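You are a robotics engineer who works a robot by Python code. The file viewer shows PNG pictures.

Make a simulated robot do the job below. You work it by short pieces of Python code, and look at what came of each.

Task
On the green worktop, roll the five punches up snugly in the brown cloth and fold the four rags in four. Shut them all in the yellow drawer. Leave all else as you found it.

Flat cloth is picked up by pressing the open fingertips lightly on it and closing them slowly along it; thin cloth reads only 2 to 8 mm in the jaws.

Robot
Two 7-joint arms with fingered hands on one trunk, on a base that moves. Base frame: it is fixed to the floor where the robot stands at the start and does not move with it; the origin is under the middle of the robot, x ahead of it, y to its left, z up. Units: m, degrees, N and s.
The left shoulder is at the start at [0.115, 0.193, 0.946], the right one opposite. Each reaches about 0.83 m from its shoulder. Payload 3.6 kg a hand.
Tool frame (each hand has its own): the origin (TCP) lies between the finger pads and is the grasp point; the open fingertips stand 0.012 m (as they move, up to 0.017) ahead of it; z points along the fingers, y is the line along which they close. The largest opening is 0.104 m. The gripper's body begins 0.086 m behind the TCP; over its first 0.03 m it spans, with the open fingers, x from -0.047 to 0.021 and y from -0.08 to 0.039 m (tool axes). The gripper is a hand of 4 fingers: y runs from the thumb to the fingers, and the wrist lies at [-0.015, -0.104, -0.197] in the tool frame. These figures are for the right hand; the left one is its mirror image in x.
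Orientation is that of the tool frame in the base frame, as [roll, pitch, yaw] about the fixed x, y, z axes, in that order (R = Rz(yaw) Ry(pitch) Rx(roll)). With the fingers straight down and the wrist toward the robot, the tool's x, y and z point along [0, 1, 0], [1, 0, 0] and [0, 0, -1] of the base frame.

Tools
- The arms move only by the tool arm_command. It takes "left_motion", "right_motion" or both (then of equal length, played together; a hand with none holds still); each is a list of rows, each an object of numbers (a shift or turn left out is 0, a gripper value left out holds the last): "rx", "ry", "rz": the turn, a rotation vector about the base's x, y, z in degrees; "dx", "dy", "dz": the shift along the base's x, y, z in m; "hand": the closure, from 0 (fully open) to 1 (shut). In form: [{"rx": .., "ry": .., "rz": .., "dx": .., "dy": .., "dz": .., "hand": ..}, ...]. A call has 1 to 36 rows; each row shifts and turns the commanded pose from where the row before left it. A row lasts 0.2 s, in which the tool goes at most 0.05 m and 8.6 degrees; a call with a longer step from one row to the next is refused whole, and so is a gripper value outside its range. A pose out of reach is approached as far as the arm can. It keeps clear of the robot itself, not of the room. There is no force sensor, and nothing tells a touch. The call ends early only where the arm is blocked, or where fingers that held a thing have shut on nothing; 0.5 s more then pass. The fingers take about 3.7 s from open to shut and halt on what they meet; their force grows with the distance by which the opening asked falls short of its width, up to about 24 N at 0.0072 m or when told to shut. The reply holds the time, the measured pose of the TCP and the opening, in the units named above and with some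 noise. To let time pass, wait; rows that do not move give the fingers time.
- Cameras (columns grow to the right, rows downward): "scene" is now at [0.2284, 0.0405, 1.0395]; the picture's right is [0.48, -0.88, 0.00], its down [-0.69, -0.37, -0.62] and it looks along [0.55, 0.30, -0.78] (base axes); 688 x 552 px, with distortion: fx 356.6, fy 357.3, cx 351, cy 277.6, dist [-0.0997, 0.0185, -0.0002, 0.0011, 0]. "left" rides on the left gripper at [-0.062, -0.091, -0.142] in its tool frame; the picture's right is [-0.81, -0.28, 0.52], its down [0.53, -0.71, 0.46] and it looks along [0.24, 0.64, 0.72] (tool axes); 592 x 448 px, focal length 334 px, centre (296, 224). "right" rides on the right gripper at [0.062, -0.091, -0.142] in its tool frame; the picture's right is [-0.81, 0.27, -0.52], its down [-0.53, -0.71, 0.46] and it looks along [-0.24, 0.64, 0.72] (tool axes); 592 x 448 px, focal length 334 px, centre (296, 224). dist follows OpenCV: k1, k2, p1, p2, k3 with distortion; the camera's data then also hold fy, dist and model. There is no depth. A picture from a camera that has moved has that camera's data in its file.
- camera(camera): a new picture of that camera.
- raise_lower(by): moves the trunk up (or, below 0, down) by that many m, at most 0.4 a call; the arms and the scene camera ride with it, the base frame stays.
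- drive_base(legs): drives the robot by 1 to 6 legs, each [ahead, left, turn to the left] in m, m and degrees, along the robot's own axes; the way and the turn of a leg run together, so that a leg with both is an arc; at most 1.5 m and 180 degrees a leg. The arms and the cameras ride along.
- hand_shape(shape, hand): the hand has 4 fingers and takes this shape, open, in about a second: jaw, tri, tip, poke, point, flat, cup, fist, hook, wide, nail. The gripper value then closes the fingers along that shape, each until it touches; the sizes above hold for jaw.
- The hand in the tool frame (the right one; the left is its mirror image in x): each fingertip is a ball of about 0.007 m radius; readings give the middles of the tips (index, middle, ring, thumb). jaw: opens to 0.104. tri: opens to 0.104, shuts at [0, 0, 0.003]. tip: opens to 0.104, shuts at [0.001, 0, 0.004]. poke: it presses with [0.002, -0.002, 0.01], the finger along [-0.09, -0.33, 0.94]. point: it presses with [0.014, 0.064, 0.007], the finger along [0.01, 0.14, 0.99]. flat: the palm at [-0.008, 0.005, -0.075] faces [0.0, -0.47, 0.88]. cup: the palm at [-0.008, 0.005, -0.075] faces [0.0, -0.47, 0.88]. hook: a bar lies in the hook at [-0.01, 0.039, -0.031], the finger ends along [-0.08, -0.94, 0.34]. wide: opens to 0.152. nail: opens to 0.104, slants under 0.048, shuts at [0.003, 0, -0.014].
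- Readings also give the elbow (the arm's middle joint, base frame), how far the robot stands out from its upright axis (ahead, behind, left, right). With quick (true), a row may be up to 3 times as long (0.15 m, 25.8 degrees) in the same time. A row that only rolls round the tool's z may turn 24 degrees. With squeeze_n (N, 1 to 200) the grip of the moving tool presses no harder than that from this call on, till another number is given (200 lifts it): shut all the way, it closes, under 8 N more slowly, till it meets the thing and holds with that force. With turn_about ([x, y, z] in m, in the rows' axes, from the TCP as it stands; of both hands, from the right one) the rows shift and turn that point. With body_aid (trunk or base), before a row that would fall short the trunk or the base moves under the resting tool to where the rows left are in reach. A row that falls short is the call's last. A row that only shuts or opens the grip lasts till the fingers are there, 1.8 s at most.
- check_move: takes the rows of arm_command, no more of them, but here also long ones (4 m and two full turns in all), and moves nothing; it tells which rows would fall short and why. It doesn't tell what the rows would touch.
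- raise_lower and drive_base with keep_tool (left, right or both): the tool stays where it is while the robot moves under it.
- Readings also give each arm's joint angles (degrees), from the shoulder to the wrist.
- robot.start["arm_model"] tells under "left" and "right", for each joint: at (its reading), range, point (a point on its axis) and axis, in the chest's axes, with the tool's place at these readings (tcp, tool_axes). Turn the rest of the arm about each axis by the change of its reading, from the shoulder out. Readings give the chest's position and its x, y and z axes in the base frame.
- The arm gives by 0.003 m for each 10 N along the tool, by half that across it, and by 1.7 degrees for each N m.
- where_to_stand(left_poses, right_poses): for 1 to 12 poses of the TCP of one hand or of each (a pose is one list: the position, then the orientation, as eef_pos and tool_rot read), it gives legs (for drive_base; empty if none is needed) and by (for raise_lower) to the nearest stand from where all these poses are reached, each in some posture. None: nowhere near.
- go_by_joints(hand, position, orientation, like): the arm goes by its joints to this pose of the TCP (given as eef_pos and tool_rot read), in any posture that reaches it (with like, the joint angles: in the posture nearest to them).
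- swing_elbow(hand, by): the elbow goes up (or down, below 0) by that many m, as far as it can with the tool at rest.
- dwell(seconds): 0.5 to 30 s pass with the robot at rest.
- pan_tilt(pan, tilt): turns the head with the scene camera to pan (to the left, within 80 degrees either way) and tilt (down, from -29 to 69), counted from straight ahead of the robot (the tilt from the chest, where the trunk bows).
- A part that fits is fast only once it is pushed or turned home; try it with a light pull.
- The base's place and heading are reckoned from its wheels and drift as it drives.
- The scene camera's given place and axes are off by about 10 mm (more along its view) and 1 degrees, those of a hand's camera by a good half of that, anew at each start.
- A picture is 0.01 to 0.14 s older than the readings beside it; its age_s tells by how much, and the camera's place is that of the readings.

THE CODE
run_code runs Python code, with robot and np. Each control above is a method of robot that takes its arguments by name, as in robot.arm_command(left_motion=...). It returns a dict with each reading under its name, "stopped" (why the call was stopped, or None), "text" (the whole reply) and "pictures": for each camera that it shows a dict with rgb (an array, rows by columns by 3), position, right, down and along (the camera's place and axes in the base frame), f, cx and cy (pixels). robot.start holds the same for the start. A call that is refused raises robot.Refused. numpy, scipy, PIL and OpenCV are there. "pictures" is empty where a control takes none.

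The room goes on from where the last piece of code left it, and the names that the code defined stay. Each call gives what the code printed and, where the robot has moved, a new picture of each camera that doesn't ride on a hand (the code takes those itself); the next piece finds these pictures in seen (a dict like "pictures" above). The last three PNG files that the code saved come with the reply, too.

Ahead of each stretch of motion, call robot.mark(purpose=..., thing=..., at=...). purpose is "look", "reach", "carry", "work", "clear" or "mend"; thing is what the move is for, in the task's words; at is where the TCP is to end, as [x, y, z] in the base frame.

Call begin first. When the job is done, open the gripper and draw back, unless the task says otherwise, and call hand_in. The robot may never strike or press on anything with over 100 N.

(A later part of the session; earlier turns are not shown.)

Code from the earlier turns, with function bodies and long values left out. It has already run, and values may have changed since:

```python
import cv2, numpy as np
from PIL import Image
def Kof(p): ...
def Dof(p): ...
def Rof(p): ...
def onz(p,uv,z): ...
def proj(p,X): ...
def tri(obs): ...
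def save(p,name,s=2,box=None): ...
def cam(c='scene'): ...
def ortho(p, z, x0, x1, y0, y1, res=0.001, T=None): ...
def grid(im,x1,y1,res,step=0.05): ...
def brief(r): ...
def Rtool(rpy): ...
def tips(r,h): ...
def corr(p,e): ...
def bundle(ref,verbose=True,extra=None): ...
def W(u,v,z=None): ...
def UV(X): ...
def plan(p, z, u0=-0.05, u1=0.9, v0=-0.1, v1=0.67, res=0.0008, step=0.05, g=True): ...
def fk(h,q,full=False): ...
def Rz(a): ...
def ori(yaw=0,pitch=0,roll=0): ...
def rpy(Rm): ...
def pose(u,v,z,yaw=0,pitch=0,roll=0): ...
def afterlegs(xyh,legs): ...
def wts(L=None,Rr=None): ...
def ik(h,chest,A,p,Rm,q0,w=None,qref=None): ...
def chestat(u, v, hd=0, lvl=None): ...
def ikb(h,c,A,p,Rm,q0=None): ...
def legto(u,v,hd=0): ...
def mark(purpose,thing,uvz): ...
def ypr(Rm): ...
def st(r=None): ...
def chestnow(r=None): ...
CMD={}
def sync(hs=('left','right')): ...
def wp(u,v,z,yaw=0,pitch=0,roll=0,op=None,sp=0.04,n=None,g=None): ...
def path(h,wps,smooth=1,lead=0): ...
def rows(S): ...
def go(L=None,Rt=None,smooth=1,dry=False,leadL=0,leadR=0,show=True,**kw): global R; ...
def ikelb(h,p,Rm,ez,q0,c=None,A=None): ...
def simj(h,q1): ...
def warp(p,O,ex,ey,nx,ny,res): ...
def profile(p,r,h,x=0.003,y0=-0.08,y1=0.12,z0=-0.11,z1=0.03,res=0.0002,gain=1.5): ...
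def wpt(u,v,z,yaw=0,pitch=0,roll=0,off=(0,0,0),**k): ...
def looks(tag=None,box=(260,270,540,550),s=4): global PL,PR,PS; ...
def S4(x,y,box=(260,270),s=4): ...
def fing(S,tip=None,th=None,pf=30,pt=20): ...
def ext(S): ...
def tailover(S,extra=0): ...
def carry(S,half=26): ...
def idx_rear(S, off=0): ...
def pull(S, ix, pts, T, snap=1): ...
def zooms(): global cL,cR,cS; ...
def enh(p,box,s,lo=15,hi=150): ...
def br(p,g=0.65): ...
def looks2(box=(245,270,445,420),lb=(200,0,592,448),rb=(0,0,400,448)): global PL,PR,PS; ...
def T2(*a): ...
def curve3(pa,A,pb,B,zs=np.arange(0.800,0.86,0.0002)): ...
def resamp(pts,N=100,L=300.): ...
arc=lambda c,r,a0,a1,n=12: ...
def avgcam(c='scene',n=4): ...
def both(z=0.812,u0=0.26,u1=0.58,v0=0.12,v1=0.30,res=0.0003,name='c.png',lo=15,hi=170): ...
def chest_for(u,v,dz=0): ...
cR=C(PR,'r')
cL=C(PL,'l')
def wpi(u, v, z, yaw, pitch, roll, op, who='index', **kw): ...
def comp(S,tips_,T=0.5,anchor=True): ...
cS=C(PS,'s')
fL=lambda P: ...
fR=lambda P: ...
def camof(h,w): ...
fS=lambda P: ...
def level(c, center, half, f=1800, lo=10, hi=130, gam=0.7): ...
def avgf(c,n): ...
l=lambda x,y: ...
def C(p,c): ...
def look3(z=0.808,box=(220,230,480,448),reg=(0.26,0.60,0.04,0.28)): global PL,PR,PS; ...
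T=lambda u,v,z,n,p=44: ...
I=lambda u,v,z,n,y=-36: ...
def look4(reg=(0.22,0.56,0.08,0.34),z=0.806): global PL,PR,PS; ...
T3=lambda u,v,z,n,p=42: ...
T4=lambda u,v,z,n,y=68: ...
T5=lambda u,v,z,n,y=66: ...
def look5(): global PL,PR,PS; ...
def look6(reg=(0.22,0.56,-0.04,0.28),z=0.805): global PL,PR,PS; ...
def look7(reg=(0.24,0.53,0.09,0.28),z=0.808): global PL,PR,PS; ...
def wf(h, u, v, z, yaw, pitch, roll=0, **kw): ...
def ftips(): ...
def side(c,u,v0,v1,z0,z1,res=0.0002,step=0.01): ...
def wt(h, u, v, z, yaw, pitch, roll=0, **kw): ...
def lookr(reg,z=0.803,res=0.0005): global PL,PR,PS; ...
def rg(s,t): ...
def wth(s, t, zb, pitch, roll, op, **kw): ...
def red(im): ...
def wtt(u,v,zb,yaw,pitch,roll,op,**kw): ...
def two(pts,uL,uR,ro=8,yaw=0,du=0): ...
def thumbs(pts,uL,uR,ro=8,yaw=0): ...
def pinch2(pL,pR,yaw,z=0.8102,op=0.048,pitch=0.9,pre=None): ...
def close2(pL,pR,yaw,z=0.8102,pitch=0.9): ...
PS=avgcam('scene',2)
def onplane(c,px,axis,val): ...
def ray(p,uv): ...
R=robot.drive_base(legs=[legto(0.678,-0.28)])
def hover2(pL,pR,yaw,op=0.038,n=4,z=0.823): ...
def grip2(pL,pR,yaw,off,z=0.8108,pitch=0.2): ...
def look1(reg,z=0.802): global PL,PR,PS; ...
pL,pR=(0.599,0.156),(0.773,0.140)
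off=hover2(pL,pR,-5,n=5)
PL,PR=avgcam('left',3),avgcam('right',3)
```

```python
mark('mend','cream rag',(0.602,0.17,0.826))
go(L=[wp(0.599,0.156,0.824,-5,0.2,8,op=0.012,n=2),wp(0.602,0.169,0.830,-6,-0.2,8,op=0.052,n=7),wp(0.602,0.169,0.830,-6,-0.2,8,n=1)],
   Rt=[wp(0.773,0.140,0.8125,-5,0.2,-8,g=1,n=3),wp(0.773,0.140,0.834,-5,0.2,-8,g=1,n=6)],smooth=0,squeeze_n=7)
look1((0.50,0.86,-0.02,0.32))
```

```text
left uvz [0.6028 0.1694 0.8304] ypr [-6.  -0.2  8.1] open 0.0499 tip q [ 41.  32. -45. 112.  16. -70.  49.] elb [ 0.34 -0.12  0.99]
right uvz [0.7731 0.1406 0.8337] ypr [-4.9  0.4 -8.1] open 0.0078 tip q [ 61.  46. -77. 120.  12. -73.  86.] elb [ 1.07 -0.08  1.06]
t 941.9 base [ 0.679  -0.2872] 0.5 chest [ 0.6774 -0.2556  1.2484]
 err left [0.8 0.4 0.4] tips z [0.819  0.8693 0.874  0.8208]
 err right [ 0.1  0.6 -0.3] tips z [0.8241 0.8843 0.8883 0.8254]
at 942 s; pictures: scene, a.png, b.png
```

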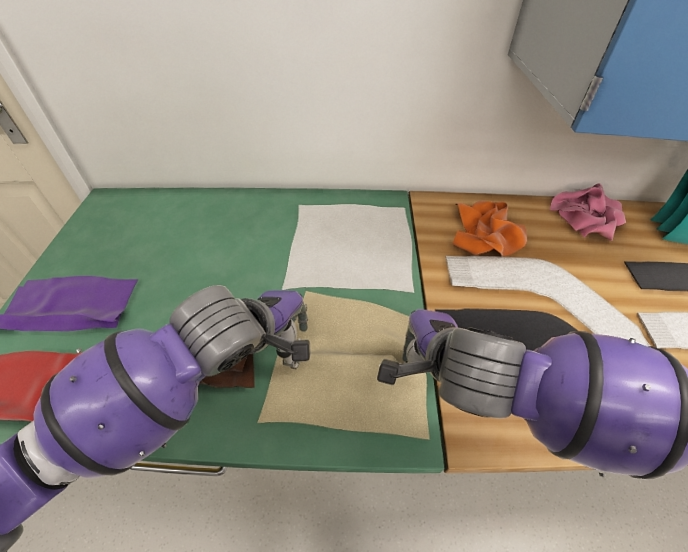

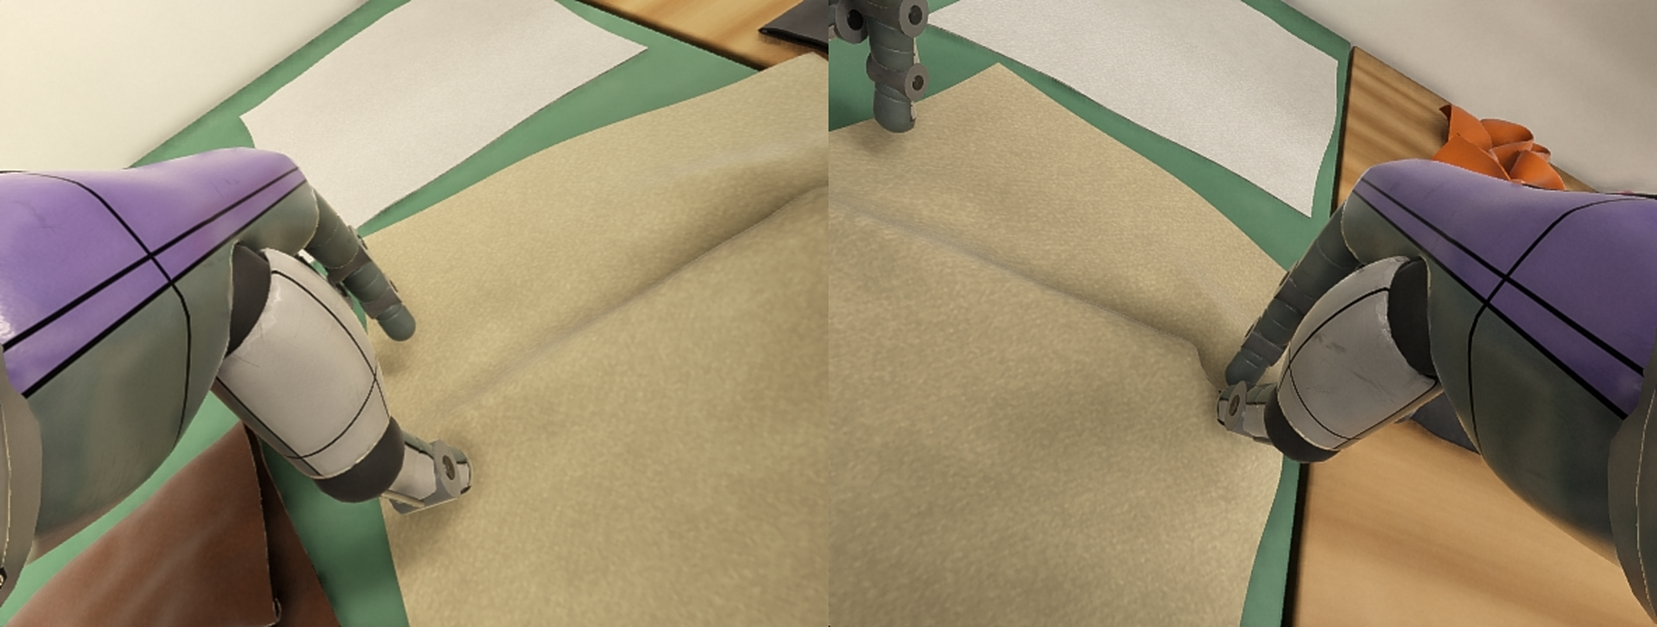

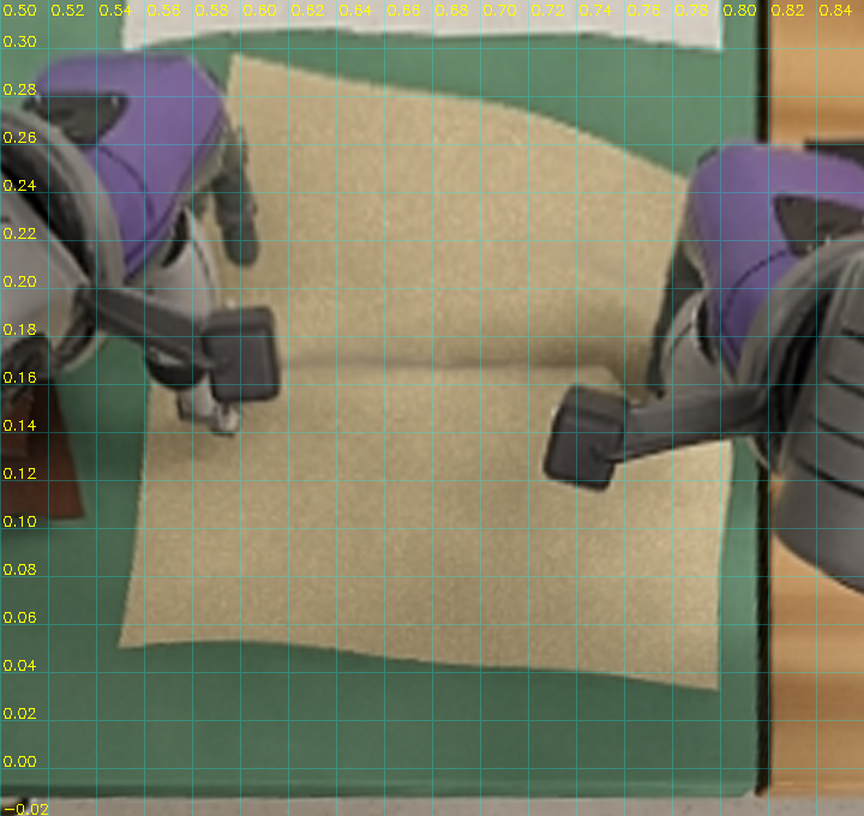

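```python
q=np.array([0.603,0.169,0.8106])-np.array([0.0008,0.0004,0.0004])
go(L=[wp(*q,-6,0.0,8,op=0.048,n=4),wp(*q,-6,0.0,8,n=1),wp(q[0],q[1],q[2]-0.001,-6,0.0,8,g=1,n=10),wp(q[0],q[1],q[2]+0.0005,-6,0.0,8,g=1,n=2)],smooth=0,squeeze_n=7)
ftips();print(R['left_fingertips'])
look1((0.50,0.86,-0.02,0.32))
```

```text
left uvz [0.6032 0.1691 0.8122] ypr [-6.  -0.1  8.2] open 0.0113 tip q [ 39.  31. -46. 110.  14. -67.  49.] elb [ 0.34 -0.13  0.98]
right uvz [0.7732 0.1403 0.8338] ypr [-5.   0.4 -8.1] open 0.0078 tip q [ 61.  46. -77. 120.  12. -73.  86.] elb [ 1.07 -0.08  1.06]
t 945.8 base [ 0.679  -0.2872] 0.5 chest [ 0.6775 -0.2558  1.2485]
 err left [1.  0.5 1.5] tips z [0.8041 0.8627 0.8671 0.8038]
left [[0.6059, 0.1753, 0.8111], [0.5863, 0.1679, 0.8697], [0.5682, 0.1694, 0.8741], [0.6031, 0.1599, 0.8108]]
right [[0.7717, 0.146, 0.8312], [0.7895, 0.1375, 0.8914], [0.8075, 0.1329, 0.8954], [0.7721, 0.132, 0.8325]]
[[-0.0018, 0.0065, 0.0014], [0.0084, -0.003, -0.0593], [0.0257, -0.0035, -0.0662], [-0.0006, -0.0091, 0.0015]]
at 946 s; pictures: scene, a.png, b.png
```

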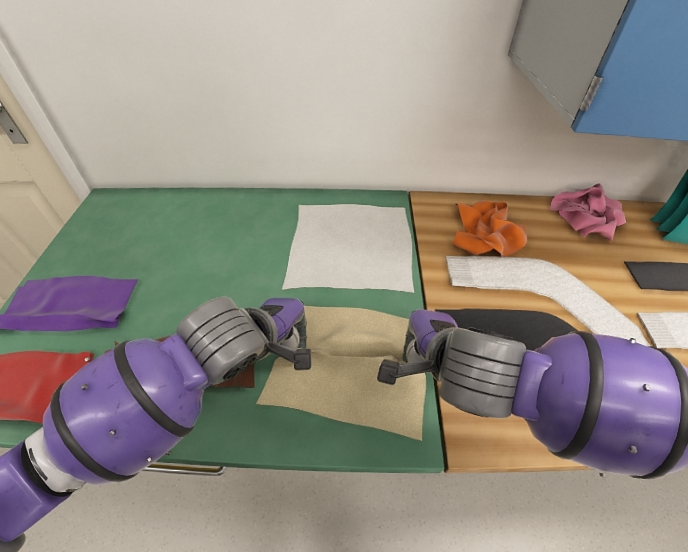

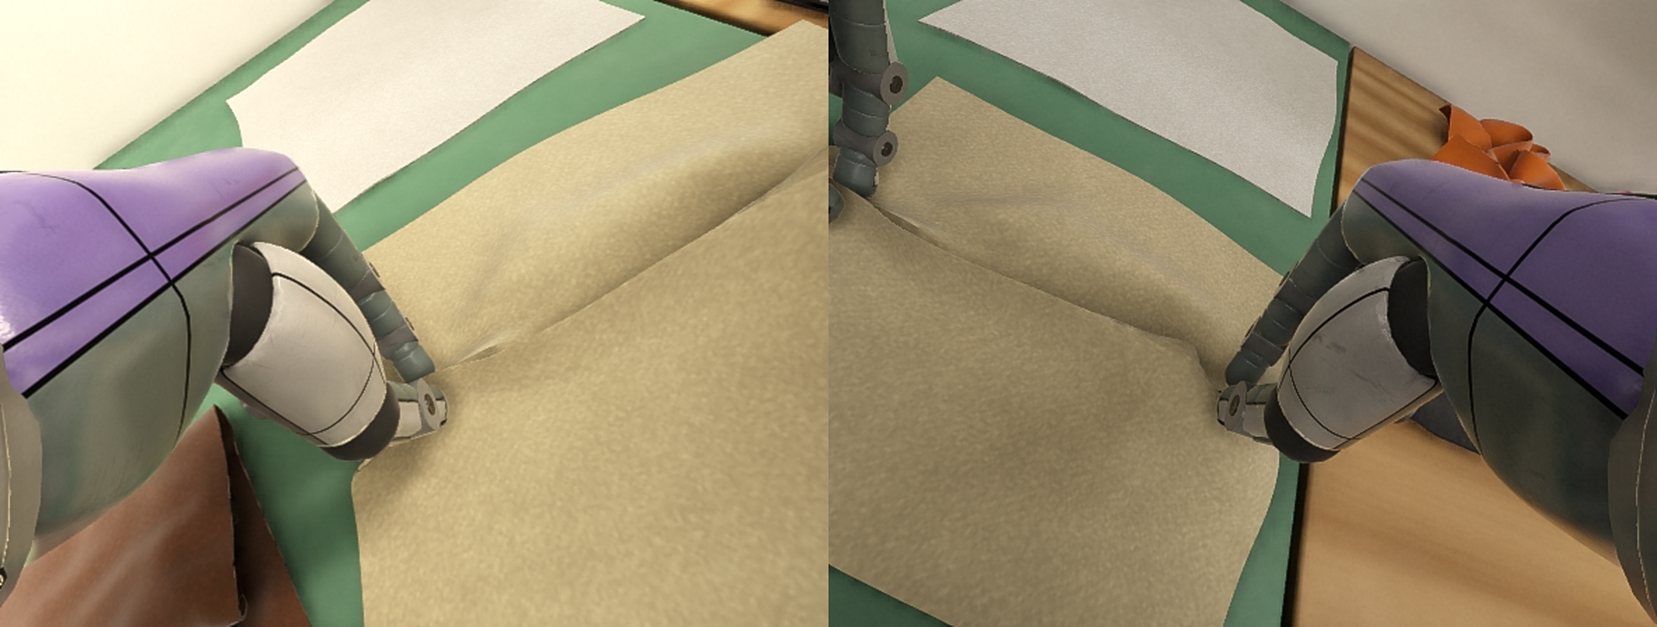

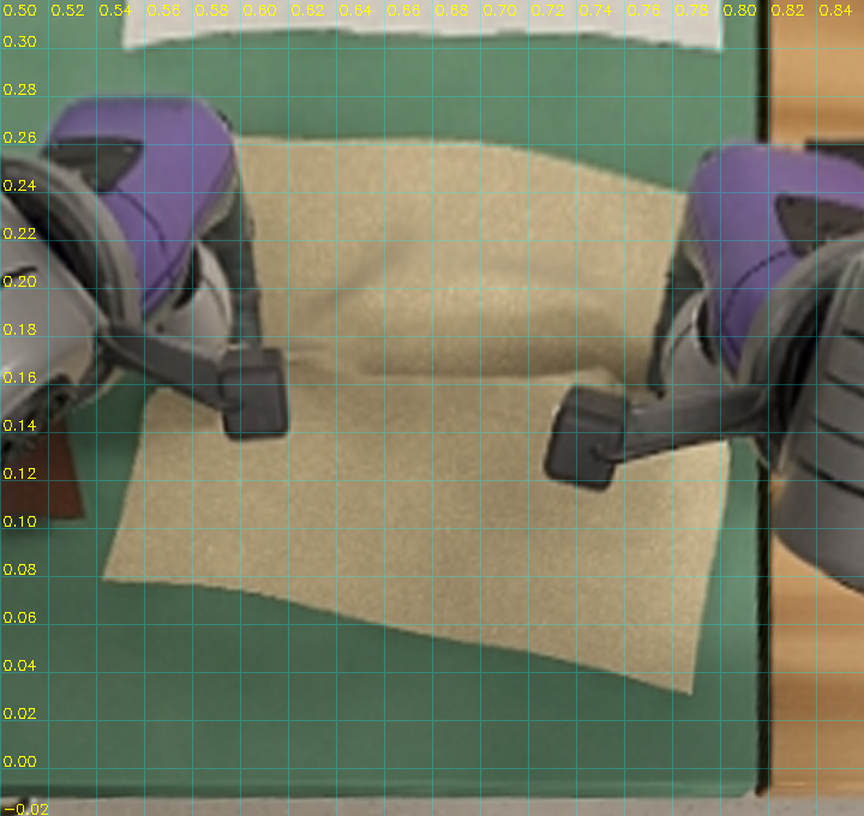

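```python
mark('work','cream rag',(0.768,0.035,0.819))
a=two([(0.225,0.924,10,2),(0.205,0.914,24,3),(0.165,0.892,32,3),(0.115,0.868,35,3),(0.07,0.838,36,3),(0.045,0.822,36,2),(0.036,0.819,36,2)],0.595,0.7675)
a['L']=[wp(0.603,0.171,0.836,-5,1,8,n=2),wp(0.598,0.205,0.89,-2,3,8,n=3)]+a['L']
a['Rt']=[wp(0.7735,0.147,0.846,-4,1,-8,n=2),wp(0.770,0.195,0.89,-2,3,-8,n=3)]+a['Rt']
go(**a,squeeze_n=7)
ftips()
look1((0.50,0.86,-0.04,0.26),0.804)
```

```text
left uvz [0.5961 0.0359 0.8197] ypr [-0.3 35.8  7.6] open 0.011 tip q [ -2.  35. -47. 122. -71. -48.  93.] elb [ 0.33 -0.32  0.99]
right uvz [0.7678 0.036  0.8192] ypr [ 0.1 35.9 -8.2] open 0.0078 tip q [ 34.  48. -90. 122. -63. -76. 109.] elb [ 1.08 -0.18  1.02]
t 951.5 base [ 0.679  -0.2872] 0.5 chest [ 0.6774 -0.2561  1.2494]
 err left [ 1.1 -0.1  0.7] tips z [0.8156 0.8577 0.8611 0.8062]
 err right [ 0.3 -0.   0.2] tips z [0.8133 0.8583 0.8597 0.8063]
left [[0.5981, 0.0419, 0.8226], [0.5797, -0.0001, 0.8647], [0.5616, -0.0031, 0.8681], [0.5968, 0.0293, 0.8132]]
right [[0.7658, 0.042, 0.8203], [0.7844, 0.0014, 0.8653], [0.8027, -0.0034, 0.8667], [0.7675, 0.0299, 0.8133]]
at 952 s; pictures: scene, a.png, b.png
```

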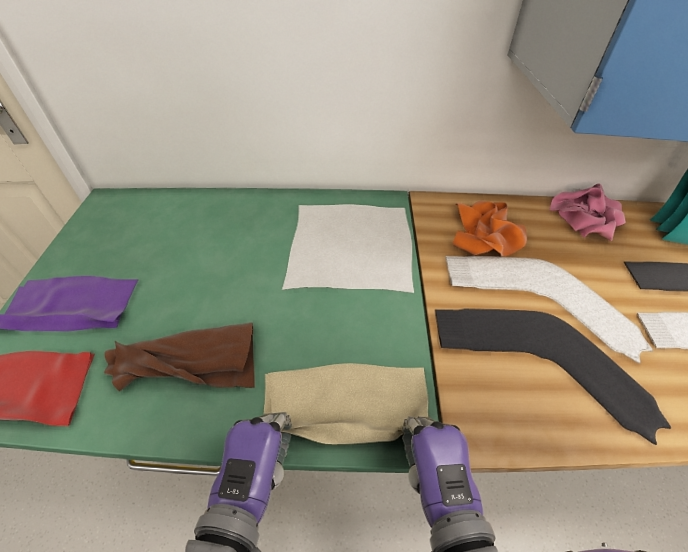

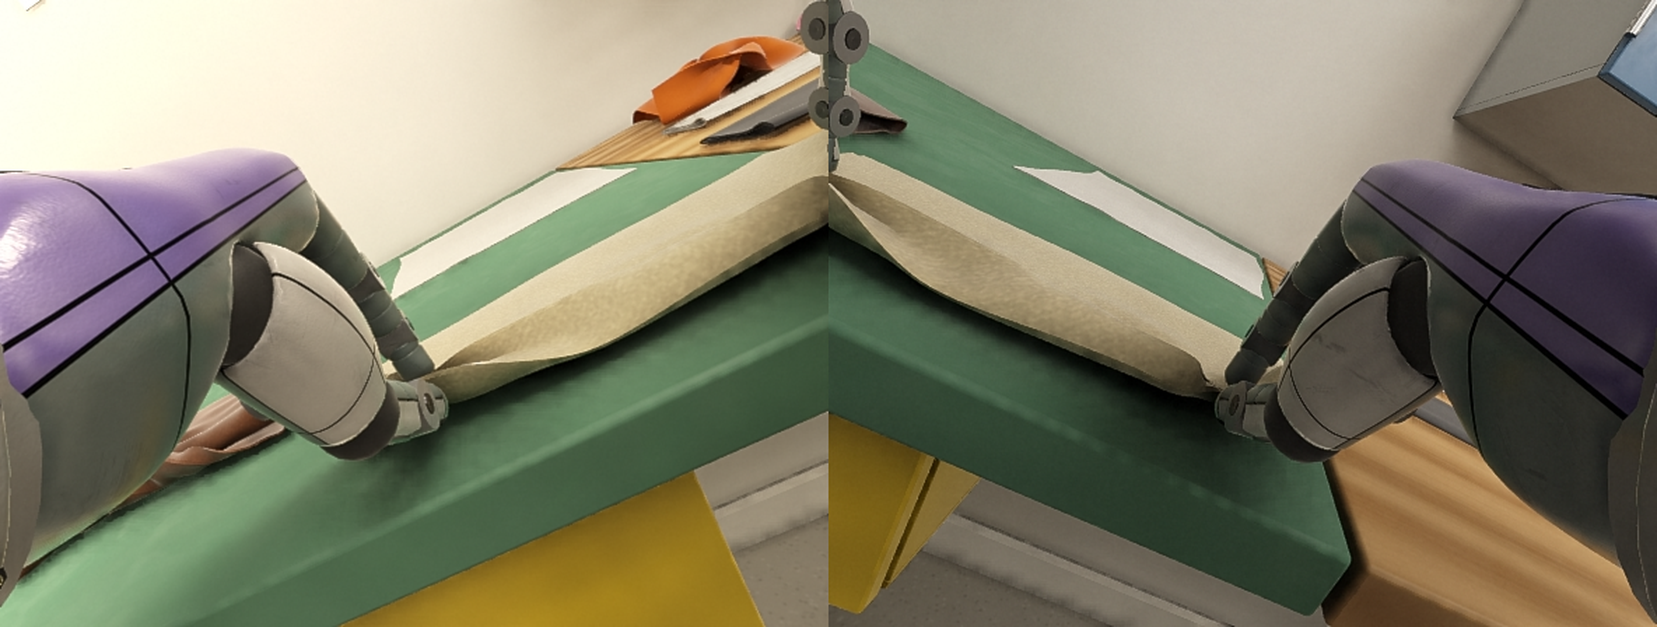

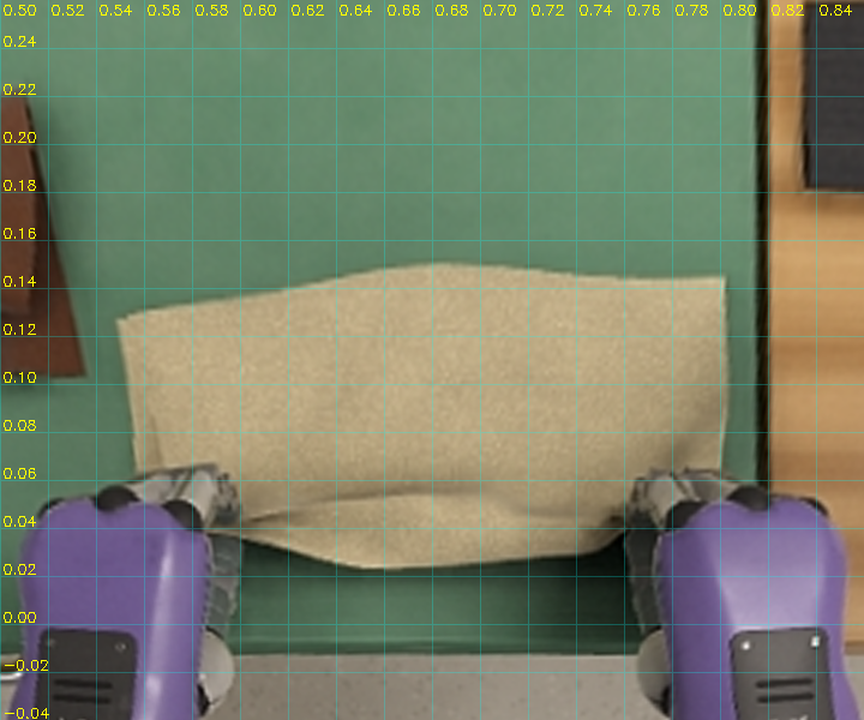

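```python
mark('clear','cream rag',(0.768,0.33,0.865))
a=thumbs([(0.029,0.8135,36,0.03,5),(0.014,0.8135,35,0.045,3),(-0.002,0.822,34,0.048,2),(0.003,0.855,30,0.048,3),(0.06,0.875,22,0.046,3)],0.597,0.7675)
a['L']+=[wp(0.596,0.2,0.885,0,10,8,n=4),wp(0.595,0.33,0.862,0,2,8,n=4)];a['Rt']+=[wp(0.768,0.2,0.885,0,10,-8,n=4),wp(0.768,0.33,0.862,0,2,-8,n=4)]
go(**a,squeeze_n=7)
PS0=avgcam('scene',2)
pL,pR=(0.595,0.431),(0.768,0.429)
mark('reach','white rag',(*pR,0.811))
R=robot.drive_base(legs=[legto(0.679,-0.185)]);sync();st()
off=hover2(pL,pR,0,op=0.046,n=3);print(off)
lookr((0.50,0.86,0.25,0.60),0.802,0.0006)
save(plan(C(PS0,'s'),0.804,0.5,0.86,-0.04,0.26,res=0.0005,step=0.02),'a.png',1.2)
```

```text
left uvz [0.5952 0.3305 0.8627] ypr [-0.1  2.1  7.9] open 0.0461 tip q [ 59.  17. -39.  79.  19. -65.  37.] elb [ 0.41 -0.03  1.02]
right uvz [0.7683 0.331  0.8614] ypr [-0.2  2.1 -7.9] open 0.0452 tip q [ 76.  30. -71.  80.  33. -55.  59.] elb [1.   0.   1.09]
t 957.4 base [ 0.679  -0.2872] 0.5 chest [ 0.6773 -0.2558  1.2489]
 err left [0.2 0.5 0.7] tips z [0.8528 0.9006 0.9068 0.8514]
 err right [ 0.3  1.  -0.6] tips z [0.8514 0.8993 0.9054 0.8508]
left uvz [0.6001 0.4305 0.8626] ypr [-0.6  2.2  7.9] open 0.0461 tip q [ 59.  17. -39.  79.  19. -65.  37.] elb [0.41 0.07 1.02]
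right uvz [0.7727 0.4283 0.8617] ypr [-0.7  2.1 -7.9] open 0.0452 tip q [ 76.  30. -71.  80.  33. -55.  59.] elb [1.   0.1  1.09]
t 959.1 base [ 0.6784 -0.1869] -0.5 chest [ 0.6769 -0.1575  1.2489]
left uvz [0.5957 0.4309 0.8237] ypr [-0.2  0.4  7.9] open 0.0461 tip q [ 58.  15. -39.  72.  19. -60.  36.] elb [0.42 0.07 1.01]
right uvz [0.7679 0.4291 0.8238] ypr [ 0.1  0.3 -7.9] open 0.0452 tip q [ 74.  26. -72.  73.  33. -51.  57.] elb [0.98 0.1  1.08]
t 960.9 base [ 0.6784 -0.1866] -0.5 chest [ 0.677  -0.1566  1.2489]
 err left [ 0.7 -0.1  0.7] tips z [0.8129 0.8617 0.8681 0.8133]
 err right [-0.1  0.1  0.8] tips z [0.8128 0.8618 0.868  0.8142]
[array([ 0.0007, -0.0001,  0.0007]), array([-0.0001,  0.0001,  0.0008])]
at 961 s; pictures: scene, b.png, c.png, a.png
```

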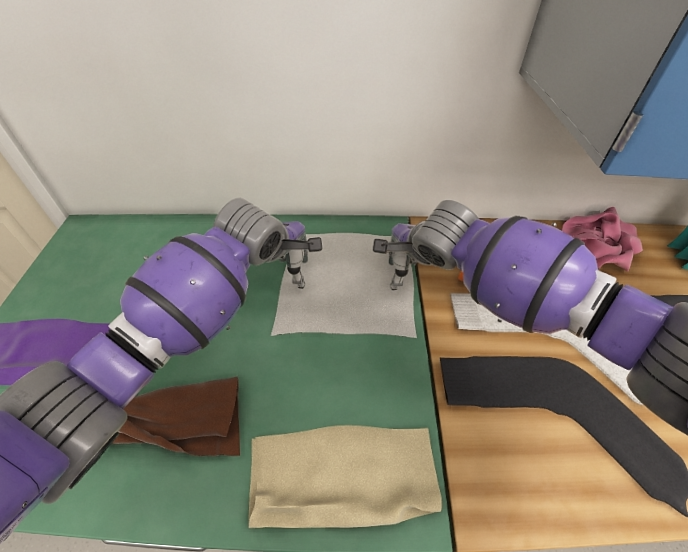

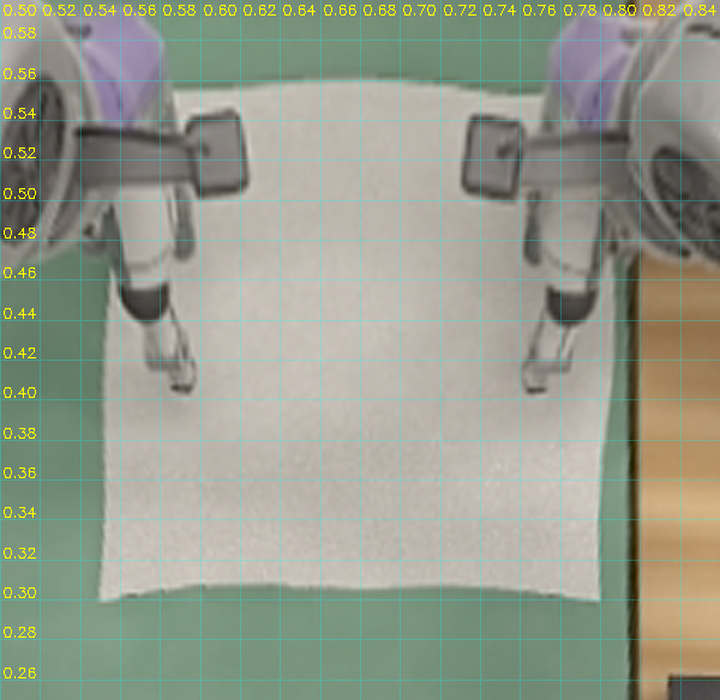

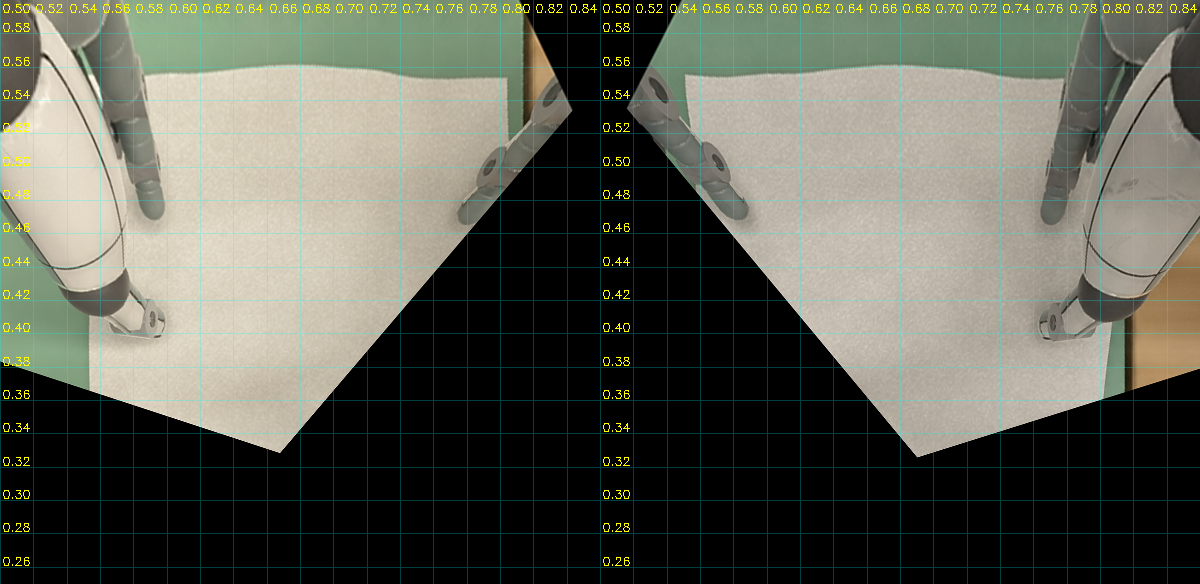

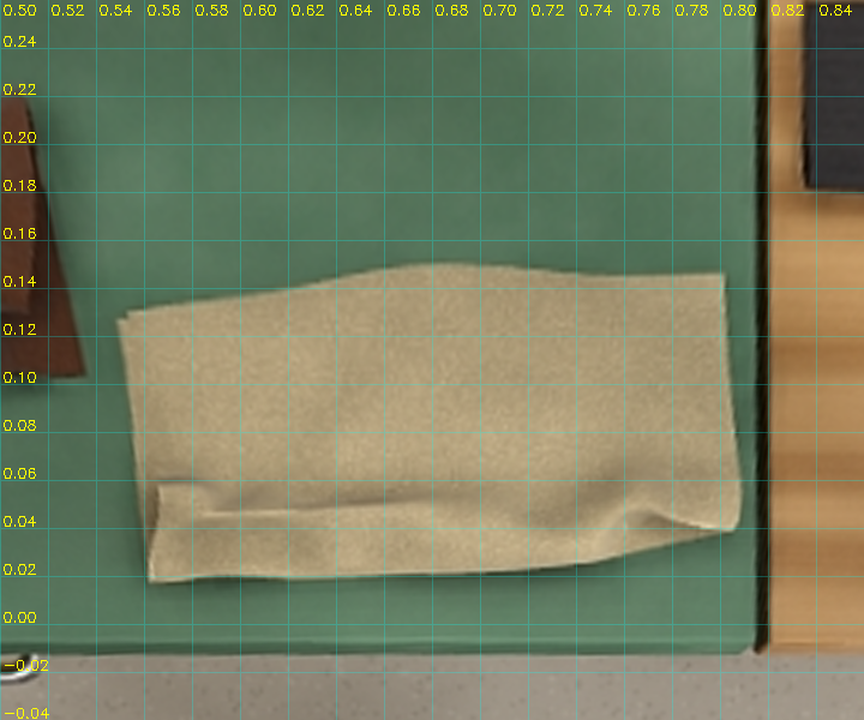

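```python
grip2(pL,pR,0,off,z=0.8106,pitch=-0.15)
print(R['left_fingertips'],R['right_fingertips'])
look1((0.50,0.86,0.25,0.60))
```

```text
left uvz [0.5948 0.4311 0.8126] ypr [ 0.2 -0.1  7.9] open 0.0464 tip q [ 58.  15. -39.  70.  19. -58.  36.] elb [0.43 0.07 1.01]
right uvz [0.7683 0.4292 0.8124] ypr [-0.  0. -8.] open 0.0452 tip q [ 74.  26. -72.  70.  34. -49.  56.] elb [0.98 0.1  1.07]
t 962.2 base [ 0.6784 -0.1866] -0.5 chest [ 0.6769 -0.1573  1.249 ]
 err left [ 0.4 -0.   2.7] tips z [0.8009 0.8506 0.857  0.8025]
 err right [0.2 0.3 2.6] tips z [0.8013 0.8504 0.8566 0.803 ]
left [[0.5949, 0.4614, 0.8079], [0.5788, 0.4275, 0.8576], [0.5623, 0.4243, 0.864], [0.5958, 0.3998, 0.8095]]
right [[0.7681, 0.4594, 0.8083], [0.7822, 0.4255, 0.8574], [0.8004, 0.4217, 0.8636], [0.7676, 0.3981, 0.81]]
left uvz [0.5946 0.4304 0.811 ] ypr [ 0.3 -0.1  7.9] open 0.0157 tip q [ 58.  15. -39.  70.  19. -58.  36.] elb [0.42 0.07 1.01]
right uvz [0.7681 0.429  0.8124] ypr [ 0.  -0.2 -8. ] open 0.0101 tip q [ 74.  26. -72.  70.  34. -49.  56.] elb [0.98 0.1  1.07]
t 965.1 base [ 0.6784 -0.1866] -0.5 chest [ 0.6769 -0.1566  1.2488]
 err left [ 0.2 -0.7  0.6] tips z [0.8021 0.8615 0.8657 0.8026]
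 err right [-0.   0.1  2.1] tips z [0.8037 0.8623 0.8671 0.8041]
left [[0.5973, 0.4382, 0.8091], [0.5793, 0.4279, 0.8685], [0.5607, 0.4263, 0.8727], [0.596, 0.4213, 0.8096]]
right [[0.7667, 0.4375, 0.8107], [0.7841, 0.4259, 0.8693], [0.8018, 0.4255, 0.8741], [0.7678, 0.4203, 0.8111]]
[[-0.0025, 0.0078, 0.0023], [0.0072, -0.0025, -0.059], [0.0251, -0.004, -0.0658], [-0.0012, -0.0091, 0.0016]] [[0.0011, 0.0085, 0.0018], [-0.0079, -0.0033, -0.0586], [-0.0248, -0.0037, -0.0658], [0.0001, -0.0087, 0.0014]]
at 965 s; pictures: scene, a.png, b.png
```

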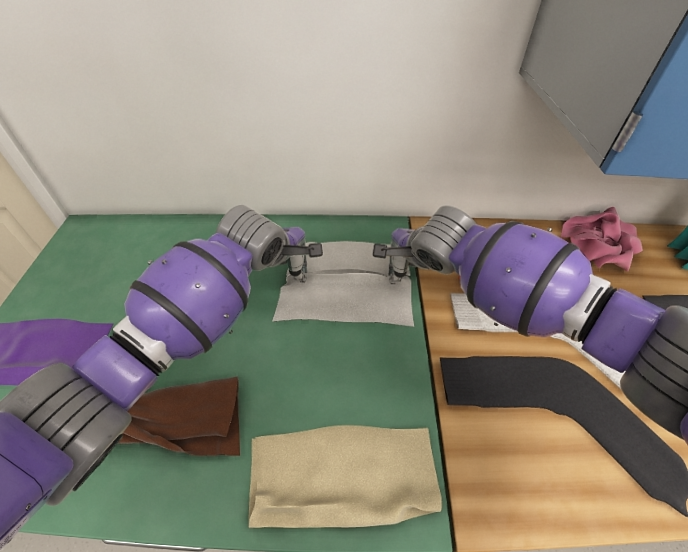

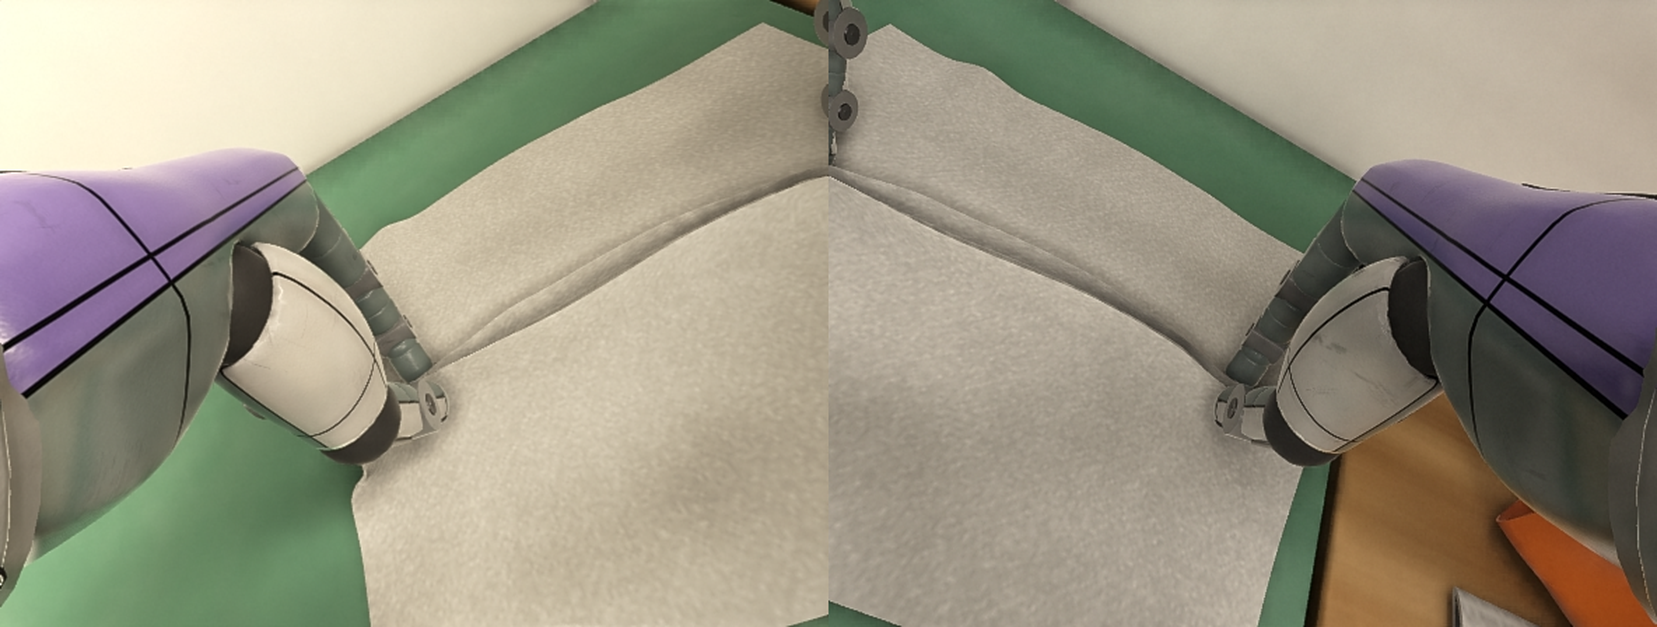

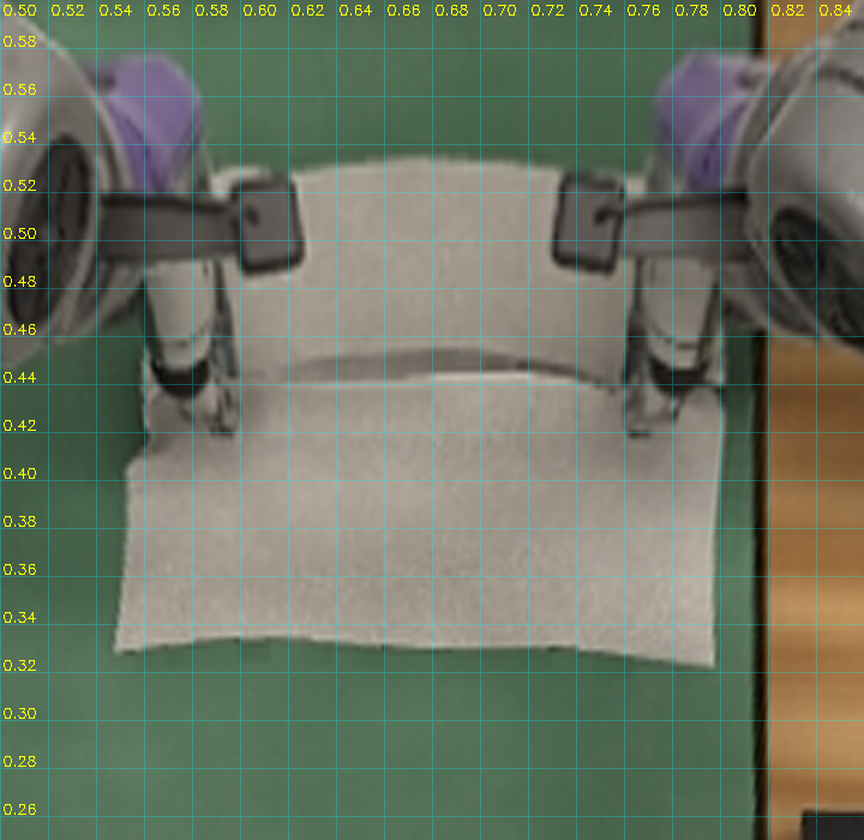

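```python
mark('work','white rag',(0.767,0.215,0.8185))
go(**two([(0.431,0.836,1,2),(0.428,0.892,4,3),(0.415,0.922,10,2),(0.392,0.912,24,3),(0.35,0.888,32,3),(0.30,0.868,33,3),(0.255,0.84,33,3),(0.225,0.822,33,2),(0.215,0.8185,33,2)],0.594,0.767),squeeze_n=7)
PS0=avgcam('scene',1)
mark('clear','white rag',(0.775,0.23,0.89))
a=thumbs([(0.207,0.8135,33,0.03,5),(0.192,0.8135,31,0.042,3),(0.178,0.826,27,0.044,2),(0.178,0.86,18,0.040,3)],0.5945,0.7665)
a['L']+=[wp(0.575,0.24,0.895,0,8,8,op=0.04,n=3)];a['Rt']+=[wp(0.785,0.24,0.895,0,8,-8,op=0.04,n=3)]
go(**a,squeeze_n=7)
PS,PL,PR=avgcam('scene',2),avgcam('left',2),avgcam('right',2);zooms()
save(np.hstack([PL['rgb'],PR['rgb']]),'a.png',1.4)
Image.fromarray(np.hstack([plan(c,0.804,0.5,0.86,0.12,0.4,res=0.0005,step=0.02) for c in (cL,cR)])).save('c.png')
```

```text
left uvz [0.5943 0.2146 0.8188] ypr [ 0.  32.8  8. ] open 0.0157 tip q [  3.  24. -34. 118. -48. -38.  70.] elb [ 0.37 -0.2   0.96]
right uvz [0.7674 0.2151 0.8196] ypr [ 0.1 32.9 -8. ] open 0.0113 tip q [ 36.  45. -75. 118. -48. -64. 101.] elb [ 1.07 -0.07  1.01]
t 970.2 base [ 0.6784 -0.1866] -0.5 chest [ 0.6769 -0.1564  1.2486]
 err left [ 0.3 -0.4  0.3] tips z [0.8144 0.8587 0.8614 0.8073]
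 err right [0.4 0.1 1.1] tips z [0.8149 0.8586 0.8624 0.8077]
left uvz [0.5759 0.2394 0.8954] ypr [0.2 7.7 8. ] open 0.04 tip q [ 27.  30. -32. 131.   5. -80.  47.] elb [ 0.34 -0.08  0.97]
right uvz [0.7859 0.2395 0.8965] ypr [ 0.   8.3 -8. ] open 0.0406 tip q [ 54.  50. -65. 131.  10. -74.  77.] elb [ 1.09 -0.01  1.06]
t 974.0 base [ 0.6784 -0.1867] -0.5 chest [ 0.6769 -0.157   1.2492]
 err left [ 0.9 -0.6  0.4] tips z [0.8884 0.9328 0.939  0.883 ]
 err right [ 0.9 -0.5  1.5] tips z [0.8902 0.934  0.9392 0.8827]
at 974 s; pictures: scene, a.png, c.png
```

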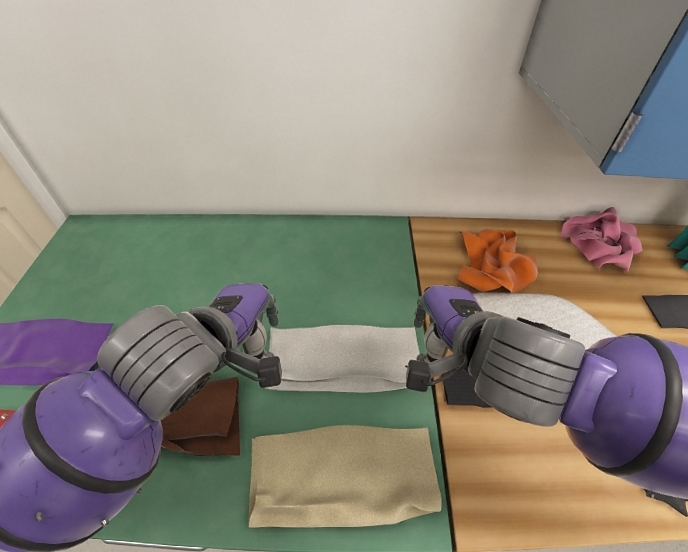

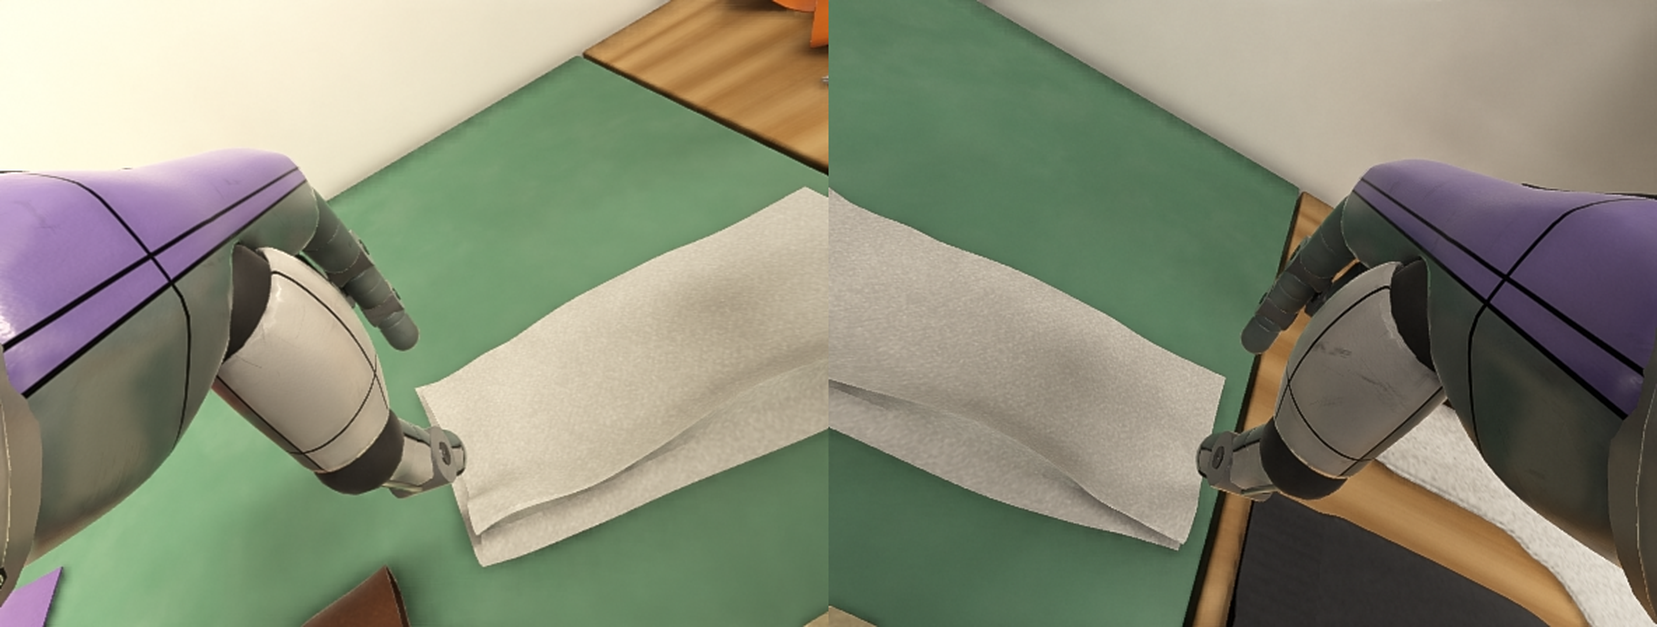

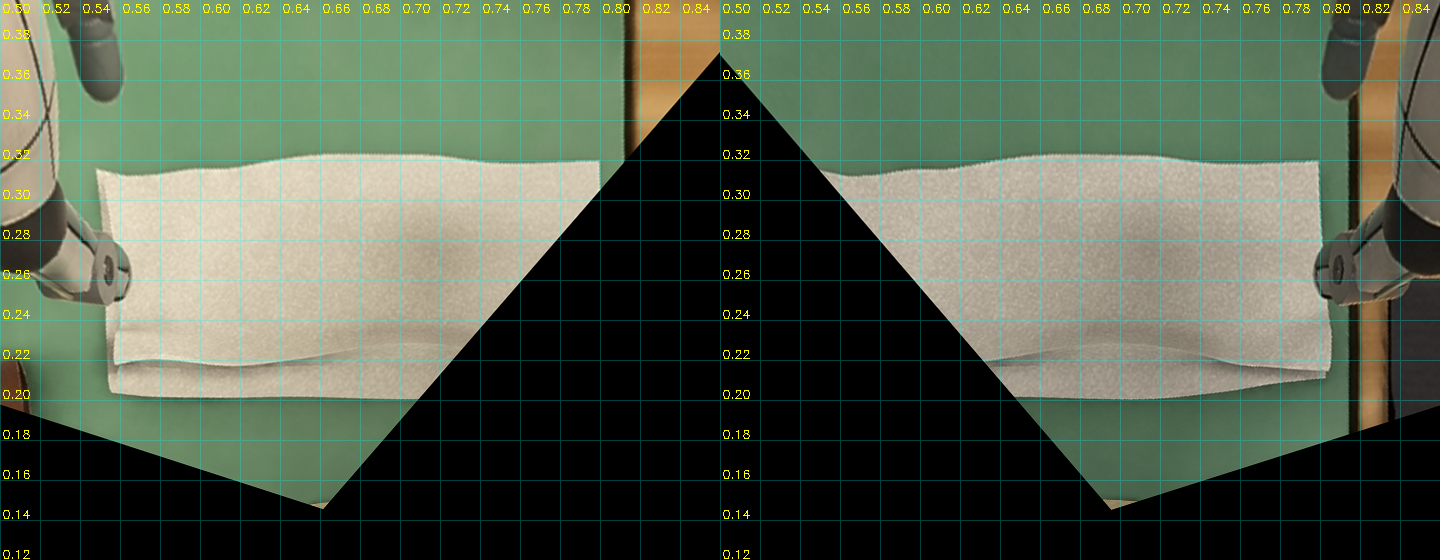

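```python
mark('reach','brown cloth',(0.52,0.15,0.896))
R=robot.drive_base(legs=[legto(0.41,-0.28)]);sync();st()
PS,PL,PR=avgcam('scene',4),avgcam('left',4),avgcam('right',4);zooms()
save(np.hstack([br(PL)['rgb'],br(PR)['rgb']]),'a.png',1.4)
save(plan(br(cS),0.812,0.25,0.57,0.04,0.28,res=0.0004,step=0.02),'b.png',1.3)
Image.fromarray(np.hstack([plan(br(c,0.7),0.812,0.25,0.57,0.04,0.28,res=0.0004,step=0.02) for c in (cL,cR)])).save('c.png')
```

```text
left uvz [0.3082 0.1434 0.8957] ypr [1.  7.8 8. ] open 0.04 tip q [ 27.  30. -32. 131.   5. -80.  47.] elb [ 0.08 -0.18  0.97]
right uvz [0.518  0.147  0.8959] ypr [ 0.8  8.2 -7.9] open 0.0406 tip q [ 54.  50. -65. 131.  10. -74.  77.] elb [ 0.83 -0.1   1.06]
t 977.2 base [ 0.4175 -0.2784] 0.3 chest [ 0.4147 -0.2512  1.2493]
at 977 s; pictures: scene, a.png, b.png, c.png
```

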